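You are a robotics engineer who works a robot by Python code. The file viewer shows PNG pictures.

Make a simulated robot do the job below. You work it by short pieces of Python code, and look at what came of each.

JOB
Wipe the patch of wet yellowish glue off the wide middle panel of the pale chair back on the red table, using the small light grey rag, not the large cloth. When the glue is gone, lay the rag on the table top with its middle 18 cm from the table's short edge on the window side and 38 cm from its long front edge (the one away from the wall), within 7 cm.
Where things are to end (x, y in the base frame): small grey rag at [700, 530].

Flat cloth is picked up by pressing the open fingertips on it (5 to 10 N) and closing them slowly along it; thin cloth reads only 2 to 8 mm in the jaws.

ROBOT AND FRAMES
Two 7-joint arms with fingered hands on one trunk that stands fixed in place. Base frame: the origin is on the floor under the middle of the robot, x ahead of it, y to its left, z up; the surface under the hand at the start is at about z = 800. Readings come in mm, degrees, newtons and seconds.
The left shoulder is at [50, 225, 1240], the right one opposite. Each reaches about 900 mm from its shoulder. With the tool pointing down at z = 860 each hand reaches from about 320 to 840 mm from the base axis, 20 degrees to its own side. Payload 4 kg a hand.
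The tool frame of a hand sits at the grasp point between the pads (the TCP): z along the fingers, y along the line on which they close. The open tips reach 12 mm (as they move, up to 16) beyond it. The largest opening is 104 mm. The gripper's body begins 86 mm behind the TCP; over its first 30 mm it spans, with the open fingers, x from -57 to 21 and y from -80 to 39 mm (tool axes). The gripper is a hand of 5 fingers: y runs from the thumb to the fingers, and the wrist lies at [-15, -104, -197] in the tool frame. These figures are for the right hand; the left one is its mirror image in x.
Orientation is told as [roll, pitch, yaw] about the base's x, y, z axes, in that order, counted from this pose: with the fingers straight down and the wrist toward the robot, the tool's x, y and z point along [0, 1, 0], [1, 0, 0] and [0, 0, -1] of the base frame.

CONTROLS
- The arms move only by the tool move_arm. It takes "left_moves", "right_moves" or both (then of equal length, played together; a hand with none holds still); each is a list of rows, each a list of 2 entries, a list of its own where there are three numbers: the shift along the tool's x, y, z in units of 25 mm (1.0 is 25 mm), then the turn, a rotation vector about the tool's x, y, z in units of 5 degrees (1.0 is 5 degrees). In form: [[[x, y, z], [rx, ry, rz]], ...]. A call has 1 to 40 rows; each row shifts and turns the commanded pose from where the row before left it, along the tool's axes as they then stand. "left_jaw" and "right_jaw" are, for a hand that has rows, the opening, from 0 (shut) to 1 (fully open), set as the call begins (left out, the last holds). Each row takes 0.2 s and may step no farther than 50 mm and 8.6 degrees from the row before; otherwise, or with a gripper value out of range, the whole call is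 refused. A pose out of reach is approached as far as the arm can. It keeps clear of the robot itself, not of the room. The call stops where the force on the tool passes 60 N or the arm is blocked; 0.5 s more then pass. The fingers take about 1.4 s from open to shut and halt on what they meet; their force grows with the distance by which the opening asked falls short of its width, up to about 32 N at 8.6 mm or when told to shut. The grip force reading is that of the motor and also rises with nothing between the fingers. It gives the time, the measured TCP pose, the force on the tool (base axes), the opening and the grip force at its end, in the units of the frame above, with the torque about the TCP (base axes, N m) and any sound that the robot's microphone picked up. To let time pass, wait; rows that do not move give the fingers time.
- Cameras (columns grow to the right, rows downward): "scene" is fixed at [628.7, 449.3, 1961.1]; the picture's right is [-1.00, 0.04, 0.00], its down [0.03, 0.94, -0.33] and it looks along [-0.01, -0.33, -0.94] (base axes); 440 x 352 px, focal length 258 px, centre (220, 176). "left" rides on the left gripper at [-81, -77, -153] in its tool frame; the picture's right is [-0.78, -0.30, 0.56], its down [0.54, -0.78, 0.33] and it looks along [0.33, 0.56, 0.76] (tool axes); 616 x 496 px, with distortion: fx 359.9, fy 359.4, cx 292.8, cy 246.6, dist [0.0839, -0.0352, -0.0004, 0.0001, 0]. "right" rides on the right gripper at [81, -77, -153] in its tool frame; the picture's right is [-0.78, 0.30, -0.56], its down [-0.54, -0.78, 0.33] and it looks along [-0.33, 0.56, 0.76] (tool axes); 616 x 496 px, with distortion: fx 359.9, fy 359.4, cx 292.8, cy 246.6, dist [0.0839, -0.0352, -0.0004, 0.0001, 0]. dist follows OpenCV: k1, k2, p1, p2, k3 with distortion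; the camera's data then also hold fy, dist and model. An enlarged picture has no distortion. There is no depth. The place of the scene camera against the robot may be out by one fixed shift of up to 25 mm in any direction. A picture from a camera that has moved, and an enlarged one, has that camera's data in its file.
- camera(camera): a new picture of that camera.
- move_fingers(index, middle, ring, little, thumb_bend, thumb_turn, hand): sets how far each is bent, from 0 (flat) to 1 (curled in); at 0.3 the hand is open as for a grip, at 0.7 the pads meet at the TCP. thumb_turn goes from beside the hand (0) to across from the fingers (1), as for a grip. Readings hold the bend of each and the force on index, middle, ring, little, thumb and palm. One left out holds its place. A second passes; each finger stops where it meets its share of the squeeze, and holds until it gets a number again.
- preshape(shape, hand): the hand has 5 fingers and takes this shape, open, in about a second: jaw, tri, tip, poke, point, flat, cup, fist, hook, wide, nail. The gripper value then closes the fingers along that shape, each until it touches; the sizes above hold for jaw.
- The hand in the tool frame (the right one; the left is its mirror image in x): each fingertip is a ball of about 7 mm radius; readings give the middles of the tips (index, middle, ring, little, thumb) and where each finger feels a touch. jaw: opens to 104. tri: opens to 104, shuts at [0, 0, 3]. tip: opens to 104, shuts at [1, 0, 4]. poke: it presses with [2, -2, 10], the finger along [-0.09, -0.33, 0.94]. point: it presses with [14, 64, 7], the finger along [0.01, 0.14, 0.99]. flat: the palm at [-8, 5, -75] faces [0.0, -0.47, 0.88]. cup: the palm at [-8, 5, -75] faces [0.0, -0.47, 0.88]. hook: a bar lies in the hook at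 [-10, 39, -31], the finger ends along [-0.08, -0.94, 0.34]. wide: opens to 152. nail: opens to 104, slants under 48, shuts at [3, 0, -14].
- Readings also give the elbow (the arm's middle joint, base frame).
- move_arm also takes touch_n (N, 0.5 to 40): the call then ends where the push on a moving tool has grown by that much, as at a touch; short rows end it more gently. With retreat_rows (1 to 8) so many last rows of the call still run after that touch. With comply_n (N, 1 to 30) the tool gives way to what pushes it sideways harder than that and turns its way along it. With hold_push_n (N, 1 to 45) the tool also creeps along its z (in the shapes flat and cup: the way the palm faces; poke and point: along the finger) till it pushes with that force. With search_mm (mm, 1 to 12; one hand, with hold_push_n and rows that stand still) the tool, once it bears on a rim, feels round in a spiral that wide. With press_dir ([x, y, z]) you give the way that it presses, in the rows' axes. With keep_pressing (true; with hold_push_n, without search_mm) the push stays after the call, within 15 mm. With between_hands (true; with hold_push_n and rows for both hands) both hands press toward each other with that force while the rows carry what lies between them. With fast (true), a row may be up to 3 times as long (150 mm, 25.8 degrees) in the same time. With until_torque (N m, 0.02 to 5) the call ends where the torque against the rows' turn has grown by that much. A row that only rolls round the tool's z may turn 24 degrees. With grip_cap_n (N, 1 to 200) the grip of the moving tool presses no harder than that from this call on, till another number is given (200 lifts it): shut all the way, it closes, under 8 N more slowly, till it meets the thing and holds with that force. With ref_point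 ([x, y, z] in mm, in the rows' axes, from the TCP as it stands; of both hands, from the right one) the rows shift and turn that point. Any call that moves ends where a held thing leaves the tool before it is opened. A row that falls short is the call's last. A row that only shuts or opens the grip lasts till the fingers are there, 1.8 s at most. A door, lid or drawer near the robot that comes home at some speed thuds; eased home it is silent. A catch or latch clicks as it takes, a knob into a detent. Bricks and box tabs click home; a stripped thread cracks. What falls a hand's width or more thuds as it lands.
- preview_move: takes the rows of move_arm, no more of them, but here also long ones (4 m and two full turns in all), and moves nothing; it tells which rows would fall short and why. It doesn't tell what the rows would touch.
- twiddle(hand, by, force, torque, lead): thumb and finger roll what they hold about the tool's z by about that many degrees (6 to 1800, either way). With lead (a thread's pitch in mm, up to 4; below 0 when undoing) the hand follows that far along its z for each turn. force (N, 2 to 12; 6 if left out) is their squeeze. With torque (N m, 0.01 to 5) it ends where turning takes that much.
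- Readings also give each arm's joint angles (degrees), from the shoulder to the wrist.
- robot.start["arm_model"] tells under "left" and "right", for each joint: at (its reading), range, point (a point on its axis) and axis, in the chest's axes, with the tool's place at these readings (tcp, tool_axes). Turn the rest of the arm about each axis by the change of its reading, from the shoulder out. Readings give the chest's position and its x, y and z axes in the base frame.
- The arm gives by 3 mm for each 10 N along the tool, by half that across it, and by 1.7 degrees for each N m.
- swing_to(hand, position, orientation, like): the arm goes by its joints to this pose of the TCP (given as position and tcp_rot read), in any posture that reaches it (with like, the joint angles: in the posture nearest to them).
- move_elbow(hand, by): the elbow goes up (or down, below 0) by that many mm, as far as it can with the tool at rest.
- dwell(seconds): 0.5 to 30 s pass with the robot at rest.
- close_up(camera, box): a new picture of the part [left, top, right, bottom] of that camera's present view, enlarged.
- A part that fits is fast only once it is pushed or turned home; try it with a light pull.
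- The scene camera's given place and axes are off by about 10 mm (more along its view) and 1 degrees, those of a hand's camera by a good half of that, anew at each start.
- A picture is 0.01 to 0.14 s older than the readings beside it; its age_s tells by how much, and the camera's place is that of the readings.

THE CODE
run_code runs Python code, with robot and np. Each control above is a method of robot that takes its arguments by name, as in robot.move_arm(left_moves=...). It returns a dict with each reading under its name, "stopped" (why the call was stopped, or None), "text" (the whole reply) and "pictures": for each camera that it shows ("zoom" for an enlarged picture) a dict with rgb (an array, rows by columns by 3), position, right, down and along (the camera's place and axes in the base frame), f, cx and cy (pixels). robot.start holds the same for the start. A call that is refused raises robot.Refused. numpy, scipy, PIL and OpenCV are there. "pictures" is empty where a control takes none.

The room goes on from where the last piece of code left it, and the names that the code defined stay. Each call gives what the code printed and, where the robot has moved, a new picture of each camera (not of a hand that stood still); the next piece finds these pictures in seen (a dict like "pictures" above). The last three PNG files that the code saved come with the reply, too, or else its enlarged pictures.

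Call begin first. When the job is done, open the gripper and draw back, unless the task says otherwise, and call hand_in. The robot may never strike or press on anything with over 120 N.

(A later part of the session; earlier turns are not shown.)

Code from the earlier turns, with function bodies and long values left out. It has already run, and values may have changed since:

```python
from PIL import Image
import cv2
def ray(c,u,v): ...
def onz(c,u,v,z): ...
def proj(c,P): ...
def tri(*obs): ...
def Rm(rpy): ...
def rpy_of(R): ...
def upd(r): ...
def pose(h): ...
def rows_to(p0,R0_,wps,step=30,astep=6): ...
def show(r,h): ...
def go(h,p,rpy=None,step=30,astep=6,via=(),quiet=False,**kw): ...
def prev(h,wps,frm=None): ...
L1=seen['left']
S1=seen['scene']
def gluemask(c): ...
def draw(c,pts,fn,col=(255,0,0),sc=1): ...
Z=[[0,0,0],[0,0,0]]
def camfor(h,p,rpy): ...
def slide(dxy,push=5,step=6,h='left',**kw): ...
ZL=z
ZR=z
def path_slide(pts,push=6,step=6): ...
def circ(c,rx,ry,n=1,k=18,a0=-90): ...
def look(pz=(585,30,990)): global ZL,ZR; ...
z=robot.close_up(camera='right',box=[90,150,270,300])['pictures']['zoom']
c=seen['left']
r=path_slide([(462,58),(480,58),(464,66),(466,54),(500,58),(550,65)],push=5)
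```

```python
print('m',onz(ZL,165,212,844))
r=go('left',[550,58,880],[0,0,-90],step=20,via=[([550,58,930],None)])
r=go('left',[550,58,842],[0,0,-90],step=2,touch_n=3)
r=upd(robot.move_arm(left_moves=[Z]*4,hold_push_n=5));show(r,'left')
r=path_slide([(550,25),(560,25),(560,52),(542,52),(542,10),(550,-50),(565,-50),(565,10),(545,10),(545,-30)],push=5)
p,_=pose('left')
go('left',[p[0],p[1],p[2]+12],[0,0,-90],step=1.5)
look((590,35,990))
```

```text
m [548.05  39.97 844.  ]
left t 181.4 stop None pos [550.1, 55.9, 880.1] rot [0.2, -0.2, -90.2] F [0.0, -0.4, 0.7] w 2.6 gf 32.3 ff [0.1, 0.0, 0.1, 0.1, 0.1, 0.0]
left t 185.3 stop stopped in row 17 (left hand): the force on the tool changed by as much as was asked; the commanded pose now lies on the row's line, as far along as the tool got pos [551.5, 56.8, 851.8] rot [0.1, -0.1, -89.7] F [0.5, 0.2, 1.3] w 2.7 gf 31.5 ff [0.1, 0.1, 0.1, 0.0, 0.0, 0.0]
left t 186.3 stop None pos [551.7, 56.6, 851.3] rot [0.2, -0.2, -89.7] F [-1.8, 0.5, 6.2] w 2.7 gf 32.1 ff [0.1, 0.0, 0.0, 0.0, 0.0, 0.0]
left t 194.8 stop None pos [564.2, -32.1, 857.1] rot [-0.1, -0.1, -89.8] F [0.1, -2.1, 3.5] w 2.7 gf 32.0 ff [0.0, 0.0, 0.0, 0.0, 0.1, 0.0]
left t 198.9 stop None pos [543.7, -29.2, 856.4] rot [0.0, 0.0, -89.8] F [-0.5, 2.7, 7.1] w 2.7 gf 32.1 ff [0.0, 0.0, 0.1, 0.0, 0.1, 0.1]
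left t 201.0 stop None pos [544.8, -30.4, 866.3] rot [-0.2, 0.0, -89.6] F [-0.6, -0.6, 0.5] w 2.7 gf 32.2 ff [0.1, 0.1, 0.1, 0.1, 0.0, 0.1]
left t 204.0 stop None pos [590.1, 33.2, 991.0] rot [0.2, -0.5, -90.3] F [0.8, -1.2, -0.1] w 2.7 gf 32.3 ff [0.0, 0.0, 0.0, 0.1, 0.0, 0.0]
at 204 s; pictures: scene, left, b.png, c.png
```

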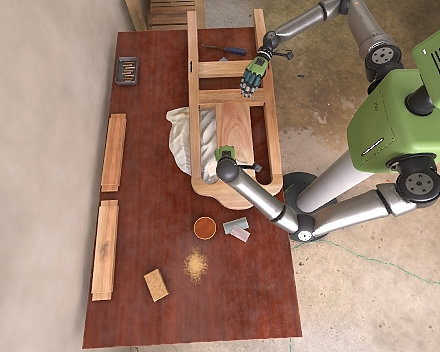

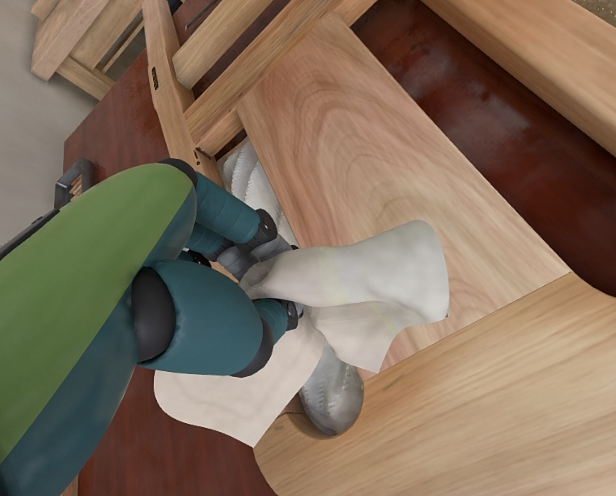

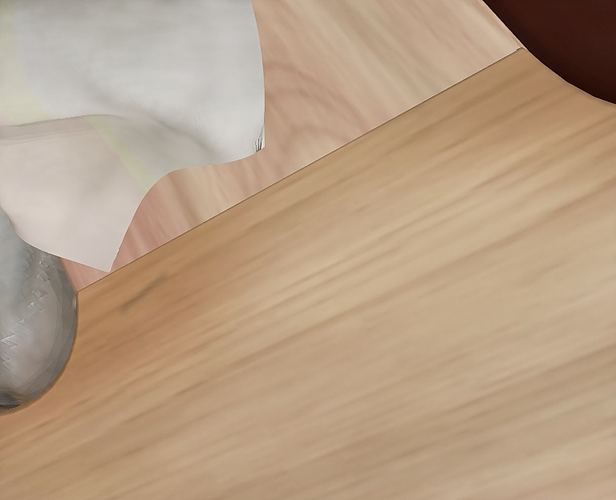

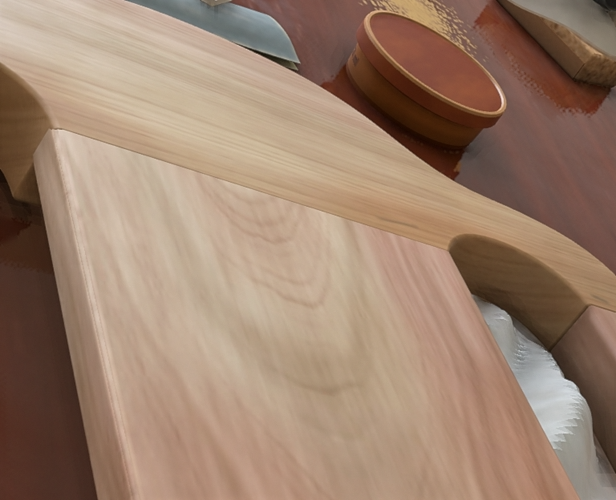

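```python
for yaw in (-60,-45,-30):
    print(yaw,prev('left',[([560,300,1000],[0,0,-70]),([690,535,950],[0,0,yaw]),([690,535,812],None)]))
r=go('left',[660,520,960],[0,0,-45],step=20,via=[([560,300,1000],[0,0,-70])])
r=go('right',[450,-20,1040],[0,0,0],via=[([450,-150,1060],[0,-10,25])])
z=robot.close_up(camera='right',box=[110,160,300,320])['pictures']['zoom']
Image.fromarray(z['rgb']).save('a.png')
z=robot.close_up(camera='right',box=[0,90,260,300])['pictures']['zoom']
Image.fromarray(z['rgb']).save('b.png')
z=robot.close_up(camera='scene',box=[160,90,310,210])['pictures']['zoom']
Image.fromarray(z['rgb']).save('c.png')
```

```text
-60 left hand would fall short: row 6, 7, 8 (row 6: the arm is stretched; short by 62.0 mm and 3.0 degrees; no clear posture reaches the last pose from here)
left fingertips at the last pose, as now bent (base frame): [[687.0, 528.0, 809.0], [704.0, 537.0, 809.0], [714.0, 549.0, 811.0], [728.0, 554.0, 824.0], [691.0, 538.0, 813.0]]
-45 left hand would fall short: row 6, 7, 8 (row 6: the arm is stretched; short by 31.0 mm and 3.0 degrees; no clear posture reaches the last pose from here)
left fingertips at the last pose, as now bent (base frame): [[689.0, 528.0, 809.0], [704.0, 541.0, 809.0], [711.0, 555.0, 811.0], [723.0, 564.0, 824.0], [691.0, 538.0, 813.0]]
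-30 left hand would fall short: row 7, 8 (row 7: the arm is stretched; short by 34.0 mm and 0.0 degrees; no clear posture reaches the last pose from here)
left fingertips at the last pose, as now bent (base frame): [[692.0, 528.0, 809.0], [703.0, 544.0, 809.0], [706.0, 560.0, 811.0], [715.0, 572.0, 824.0], [691.0, 539.0, 813.0]]
left t 210.2 stop None pos [658.8, 524.1, 958.4] rot [0.5, -0.1, -45.0] F [-0.6, 0.9, -0.2] w 2.6 gf 32.0 ff [0.0, 0.0, 0.1, 0.0, 0.0, 0.0]
right t 213.2 stop None pos [451.9, -22.0, 1040.9] rot [-0.1, 0.1, -0.1] F [0.0, 0.5, -0.2] w 103.7 gf 0.0 ff [0.1, 0.0, 0.1, 0.1, 0.0, 0.1]
at 213 s; pictures: scene, right, left, a.png, b.png, c.png
```

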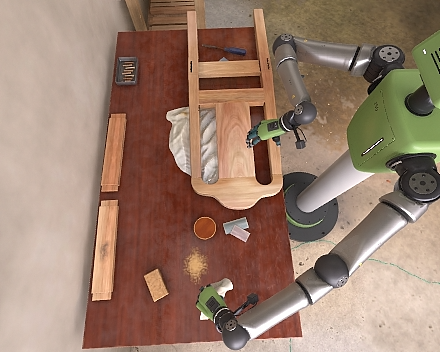

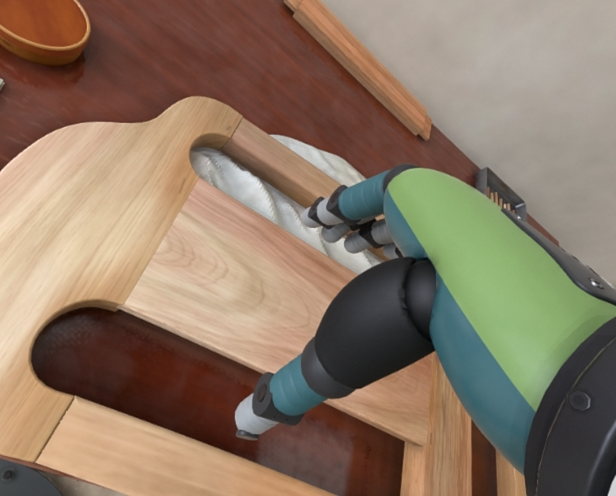

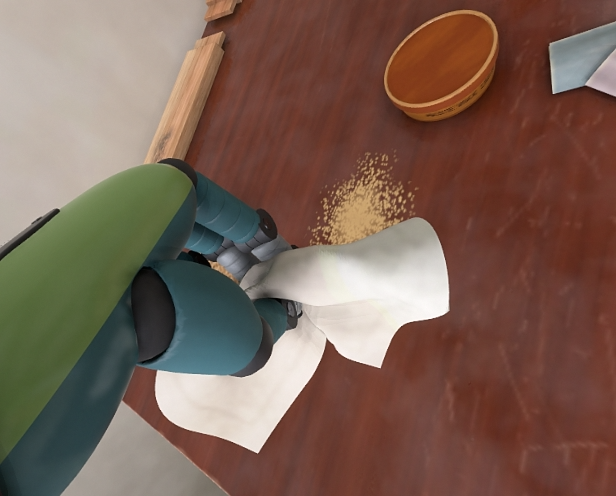

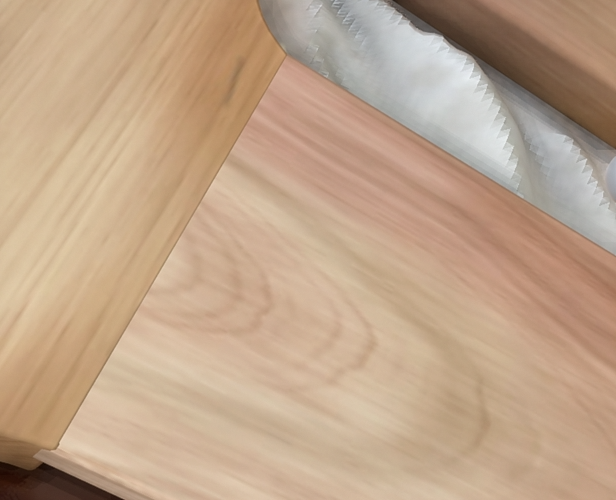

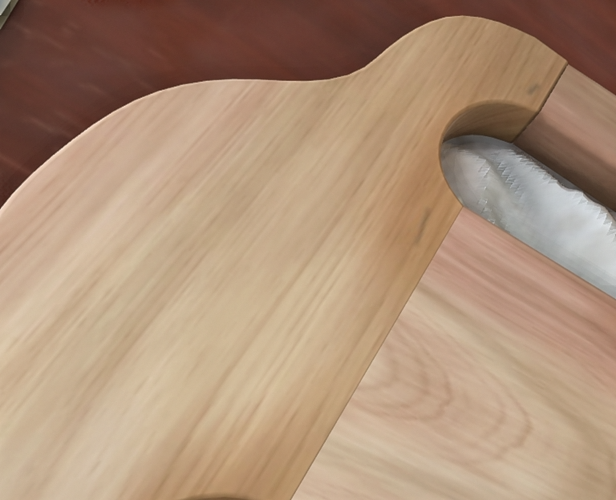

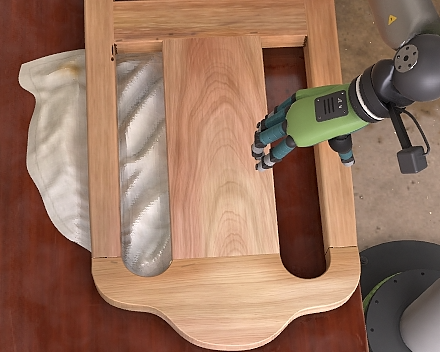

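```python
c=seen['left']
print('saw',[onz(c,u,v,800) for u,v in [(365,205),(415,205),(312,235),(375,155)]])
print('saw L1',[onz(L1,u,v,800) for u,v in [(322,140),(340,145),(380,130),(405,110),(420,60)]])
for p,rpy in [([690,535,812],[0,0,0]),([690,535,812],[0,0,-15]),([690,535,812],[0,-10,-30]),([690,535,812],[10,-10,-30]),([690,535,812],[10,0,-30]),([690,535,812],[15,-8,-45])]:
    print(p,rpy,Rm(rpy)[:,2],prev('left',[([p[0],p[1],900],rpy),(p,None)]).split('\n')[0])
```

```text
saw [array([734.14, 395.62, 800.  ]), array([682.93, 390.52, 800.  ]), array([786.21, 437.49, 800.  ]), array([742.34, 338.15, 800.  ])]
saw L1 [array([746.34, 489.27, 800.  ]), array([716.78, 471.2 , 800.  ]), array([694.62, 419.43, 800.  ]), array([696.24, 383.32, 800.  ]), array([749.25, 335.55, 800.  ])]
[690, 535, 812] [0, 0, 0] [ 0.  0. -1.] every row is in reach
[690, 535, 812] [0, 0, -15] [ 0.  0. -1.] left hand would fall short: row 3 (row 3: joint 4 at its end (1 is at the shoulder); short by 15.0 mm and 0.0 degrees; no clear posture reaches the last pose from here; it does with the tool turned by [29.0, -8.0, 0.0] degrees about the base axes)
[690, 535, 812] [0, -10, -30] [ 0.15 -0.09 -0.98] left hand would fall short: row 2 (row 2: joint 4 at its end (1 is at the shoulder); short by 70.0 mm and 0.0 degrees; no clear posture reaches the last pose from here; it does with the tool turned by [26.0, -15.0, 5.0] degrees about the base axes)
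[690, 535, 812] [10, -10, -30] [ 0.23  0.06 -0.97] every row is in reach
[690, 535, 812] [10, 0, -30] [ 0.09  0.15 -0.98] every row is in reach
[690, 535, 812] [15, -8, -45] [ 0.28  0.09 -0.96] left hand would fall short: row 2 (row 2: the arm is stretched; short by 21.0 mm and 0.0 degrees; no clear posture reaches the last pose from here; it does with the tool turned by [29.0, 0.0, 8.0] degrees about the base axes)
at 213 s; pictures: scene
```

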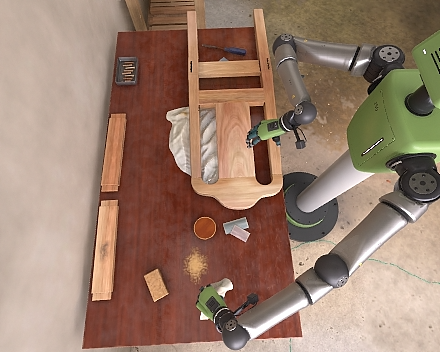

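```python
rp=[10,-7,-30]
print(prev('left',[([682,540,900],rp),([682,540,803],None)]))
r=go('left',[682,540,850],rp,step=15,via=[([675,535,930],rp)])
print(r['left_joint angles'])
r=go('left',[682,540,803],rp,step=3,touch_n=2.5)
print(r['left_joint angles'])
z=robot.close_up(camera='scene',box=[150,235,270,345])['pictures']['zoom']
```

```text
every row is in reach
left fingertips at the last pose, as now bent (base frame): [[685.0, 529.0, 801.0], [695.0, 545.0, 804.0], [697.0, 560.0, 808.0], [704.0, 571.0, 823.0], [685.0, 539.0, 806.0]]
left t 215.8 stop None pos [680.6, 537.6, 850.7] rot [9.8, -6.9, -30.1] F [0.0, 0.1, 0.4] w 2.6 gf 31.4 ff [0.1, 0.1, 0.0, 0.0, 0.1, 0.2]
[48.3, 40.8, -19.3, 36.0, 76.4, -54.5, -68.2]
left t 219.3 stop stopped in row 15 (left hand): the force on the tool changed by as much as was asked; the commanded pose now lies on the row's line, as far along as the tool got pos [681.4, 539.8, 811.9] rot [9.7, -6.8, -29.6] F [0.2, 0.1, 2.0] w 2.6 gf 31.8 ff [0.1, 0.1, 0.1, 0.0, 0.0, 0.0]
[51.3, 36.8, -17.8, 24.0, 77.7, -51.4, -77.7]
at 219 s; pictures: scene, left, 156_zoom.png
```

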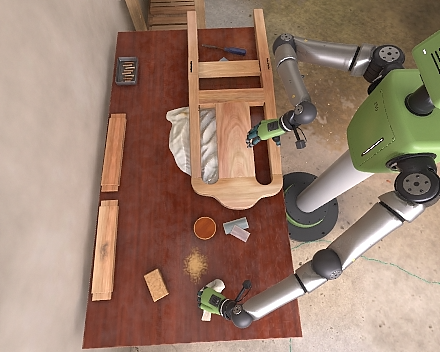

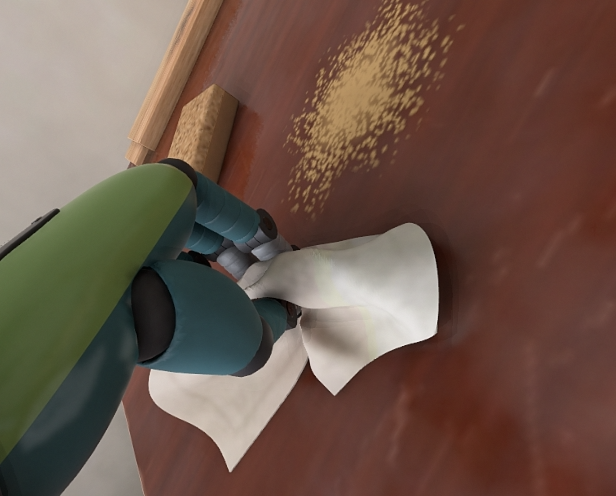

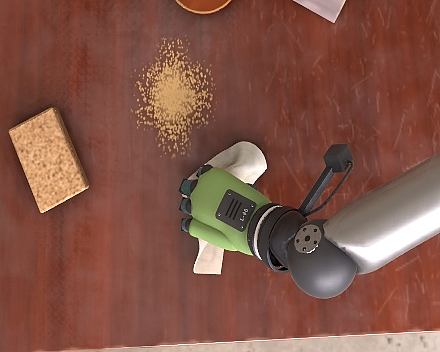

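```python
r=go('left',[682,540,819],rp,step=3)
r=upd(robot.move_arm(left_moves=[Z]*6,left_jaw=0.4));show(r,'left')
r=go('left',[682,540,824],rp,step=1,left_jaw=0.75)
z=robot.camera(camera='left')['pictures']['left'];Image.fromarray(z['rgb']).save('a.png')
r=go('left',[678,538,920],rp,step=10)
```

```text
left t 220.3 stop None pos [682.8, 541.8, 820.2] rot [9.8, -7.2, -30.2] F [0.2, -1.0, 0.0] w 2.6 gf 32.2 ff [0.0, 0.0, 0.0, 0.0, 0.1, 0.0]
left t 222.3 stop None pos [682.9, 541.8, 820.1] rot [9.8, -7.2, -30.2] F [0.3, 0.0, 0.0] w 41.8 gf 0.0 ff [0.0, 0.0, 0.0, 0.1, 0.0, 0.1]
left t 223.7 stop None pos [680.7, 539.6, 821.7] rot [10.5, -7.0, -30.2] F [-1.1, 0.4, 0.0] w 78.3 gf 0.0 ff [0.1, 0.0, 0.0, 0.1, 0.1, 0.1]
left t 226.1 stop None pos [677.9, 538.8, 922.6] rot [10.0, -7.2, -29.8] F [-0.7, 0.1, 1.2] w 78.3 gf 0.0 ff [0.0, 0.0, 0.1, 0.0, 0.1, 0.0]
at 226 s; pictures: scene, left, a.png
```

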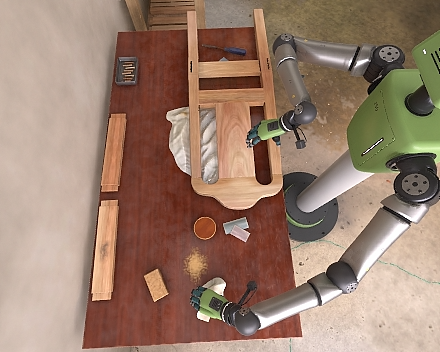

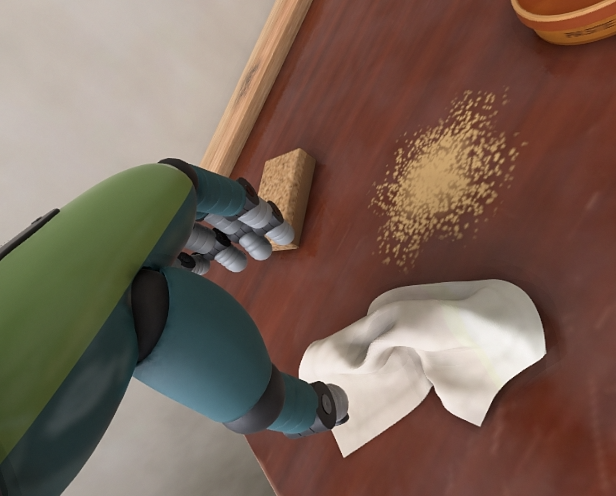

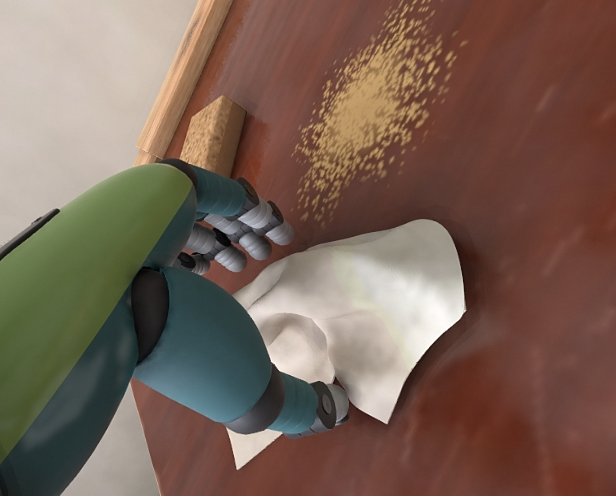

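```python
LA=seen['left']
r=go('left',[560,580,1020],[0,0,0],left_jaw=1.0,via=[([660,540,980],rp)])
r=go('right',[460,-160,1065],[0,0,0])
r=upd(robot.dwell(seconds=3))
LB=robot.camera(camera='left')['pictures']['left']
def ragc(c,z,seed):
    h=cv2.cvtColor(c['rgb'],cv2.COLOR_RGB2HSV)
    m=((h[...,1]<60)&(h[...,2]>130)).astype(np.uint8)
    m=cv2.morphologyEx(m,cv2.MORPH_OPEN,np.ones((3,3),np.uint8))
    n,l=cv2.connectedComponents(m);u,v=proj(c,seed);i=l[int(v),int(u)]
    vv,uu=np.nonzero(l==i);P=np.array([onz(c,a,b,z) for a,b in list(zip(uu,vv))[::15]])
    return i,P.mean(0),P.min(0),P.max(0)
print(ragc(LB,810,[672,535,812]))
z=robot.close_up(camera='scene',box=[130,220,310,352])['pictures']['zoom'];print(ragc(z,810,[668,560,812]))
Image.fromarray(z['rgb']).save('a.png')
z=robot.close_up(camera='right',box=[0,100,280,380])['pictures']['zoom']
Image.fromarray(z['rgb']).save('b.png')
Sn=robot.camera(camera='scene')['pictures']['scene']
Image.fromarray(np.hstack([S1['rgb'],Sn['rgb']])).resize((1760,704)).save('c.png')
```

```text
left t 228.4 stop None pos [560.4, 577.9, 1019.2] rot [-0.1, 0.2, -0.1] F [0.5, 0.4, 0.3] w 95.4 gf 0.0 ff [0.1, 0.1, 0.0, 0.0, 0.0, 0.1]
right t 229.8 stop None pos [460.0, -156.3, 1063.5] rot [0.1, 0.0, 0.1] F [0.1, -0.1, 0.1] w 103.7 gf 0.1 ff [0.0, 0.0, 0.0, 0.0, 0.0, 0.0]
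(np.int32(2), array([680.58, 537.38, 810.  ]), array([618.27, 464.9 , 810.  ]), array([758.6 , 627.24, 810.  ]))
(np.int32(23), array([668.42, 568.33, 810.  ]), array([614.03, 492.97, 810.  ]), array([726.17, 649.66, 810.  ]))
at 233 s; pictures: scene, right, left, a.png, b.png, c.png
```

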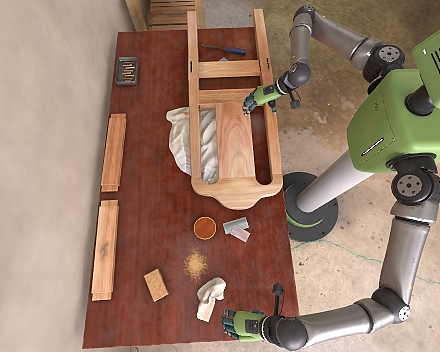

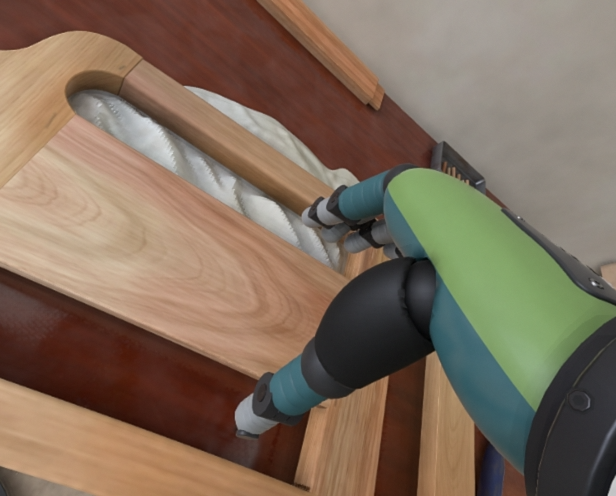

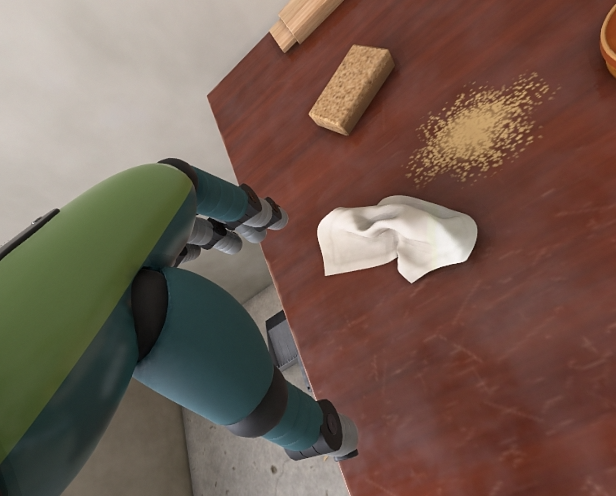

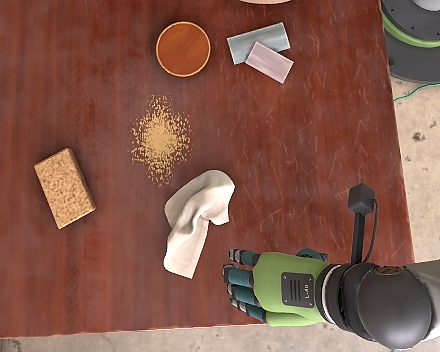

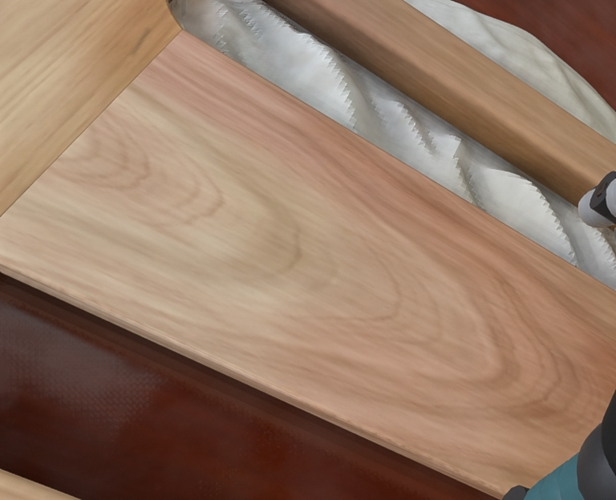

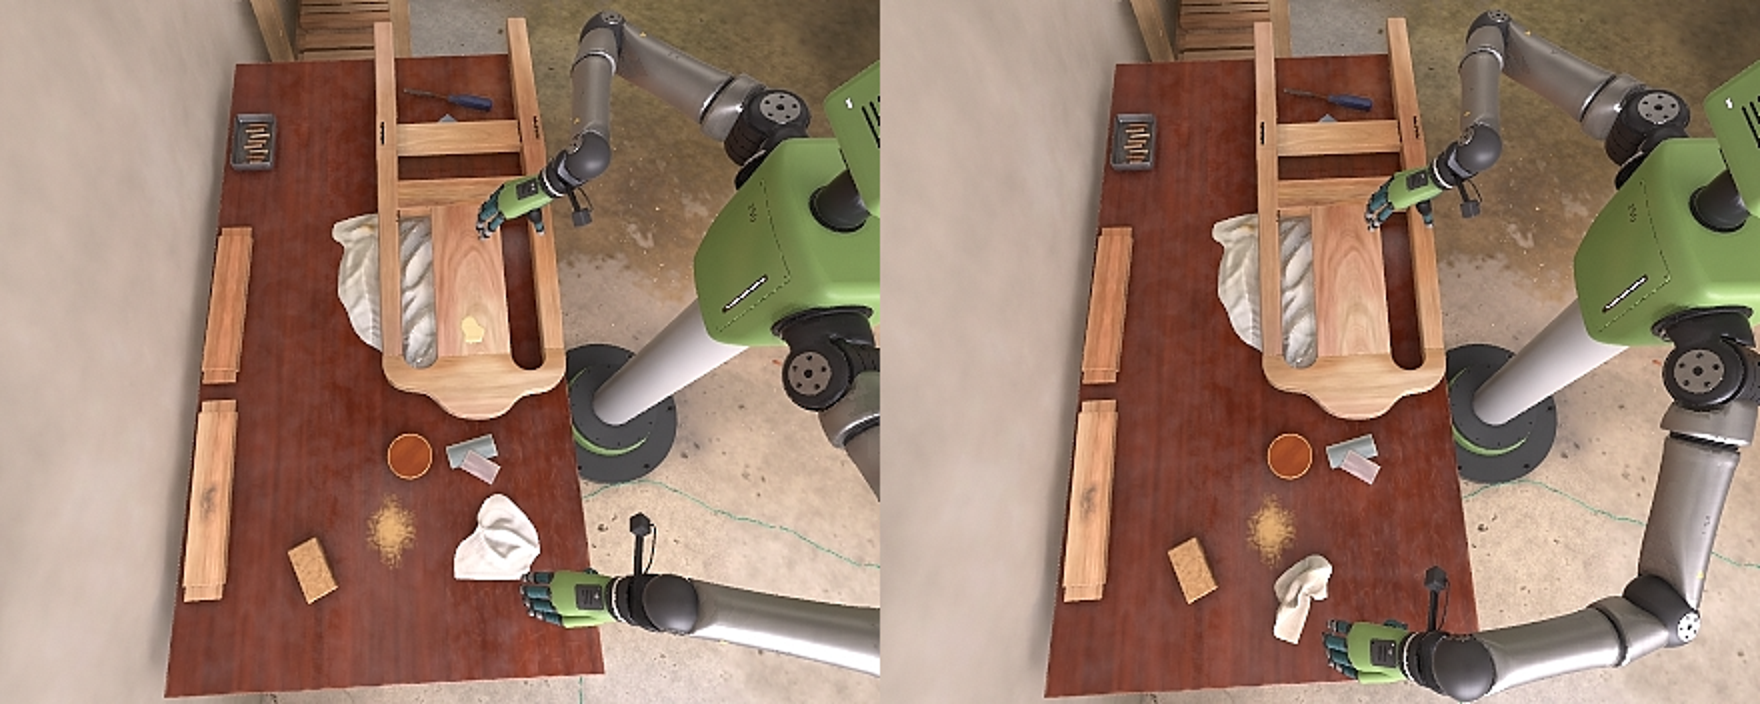

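Request:
hand_in()

```text
Handed in.
```

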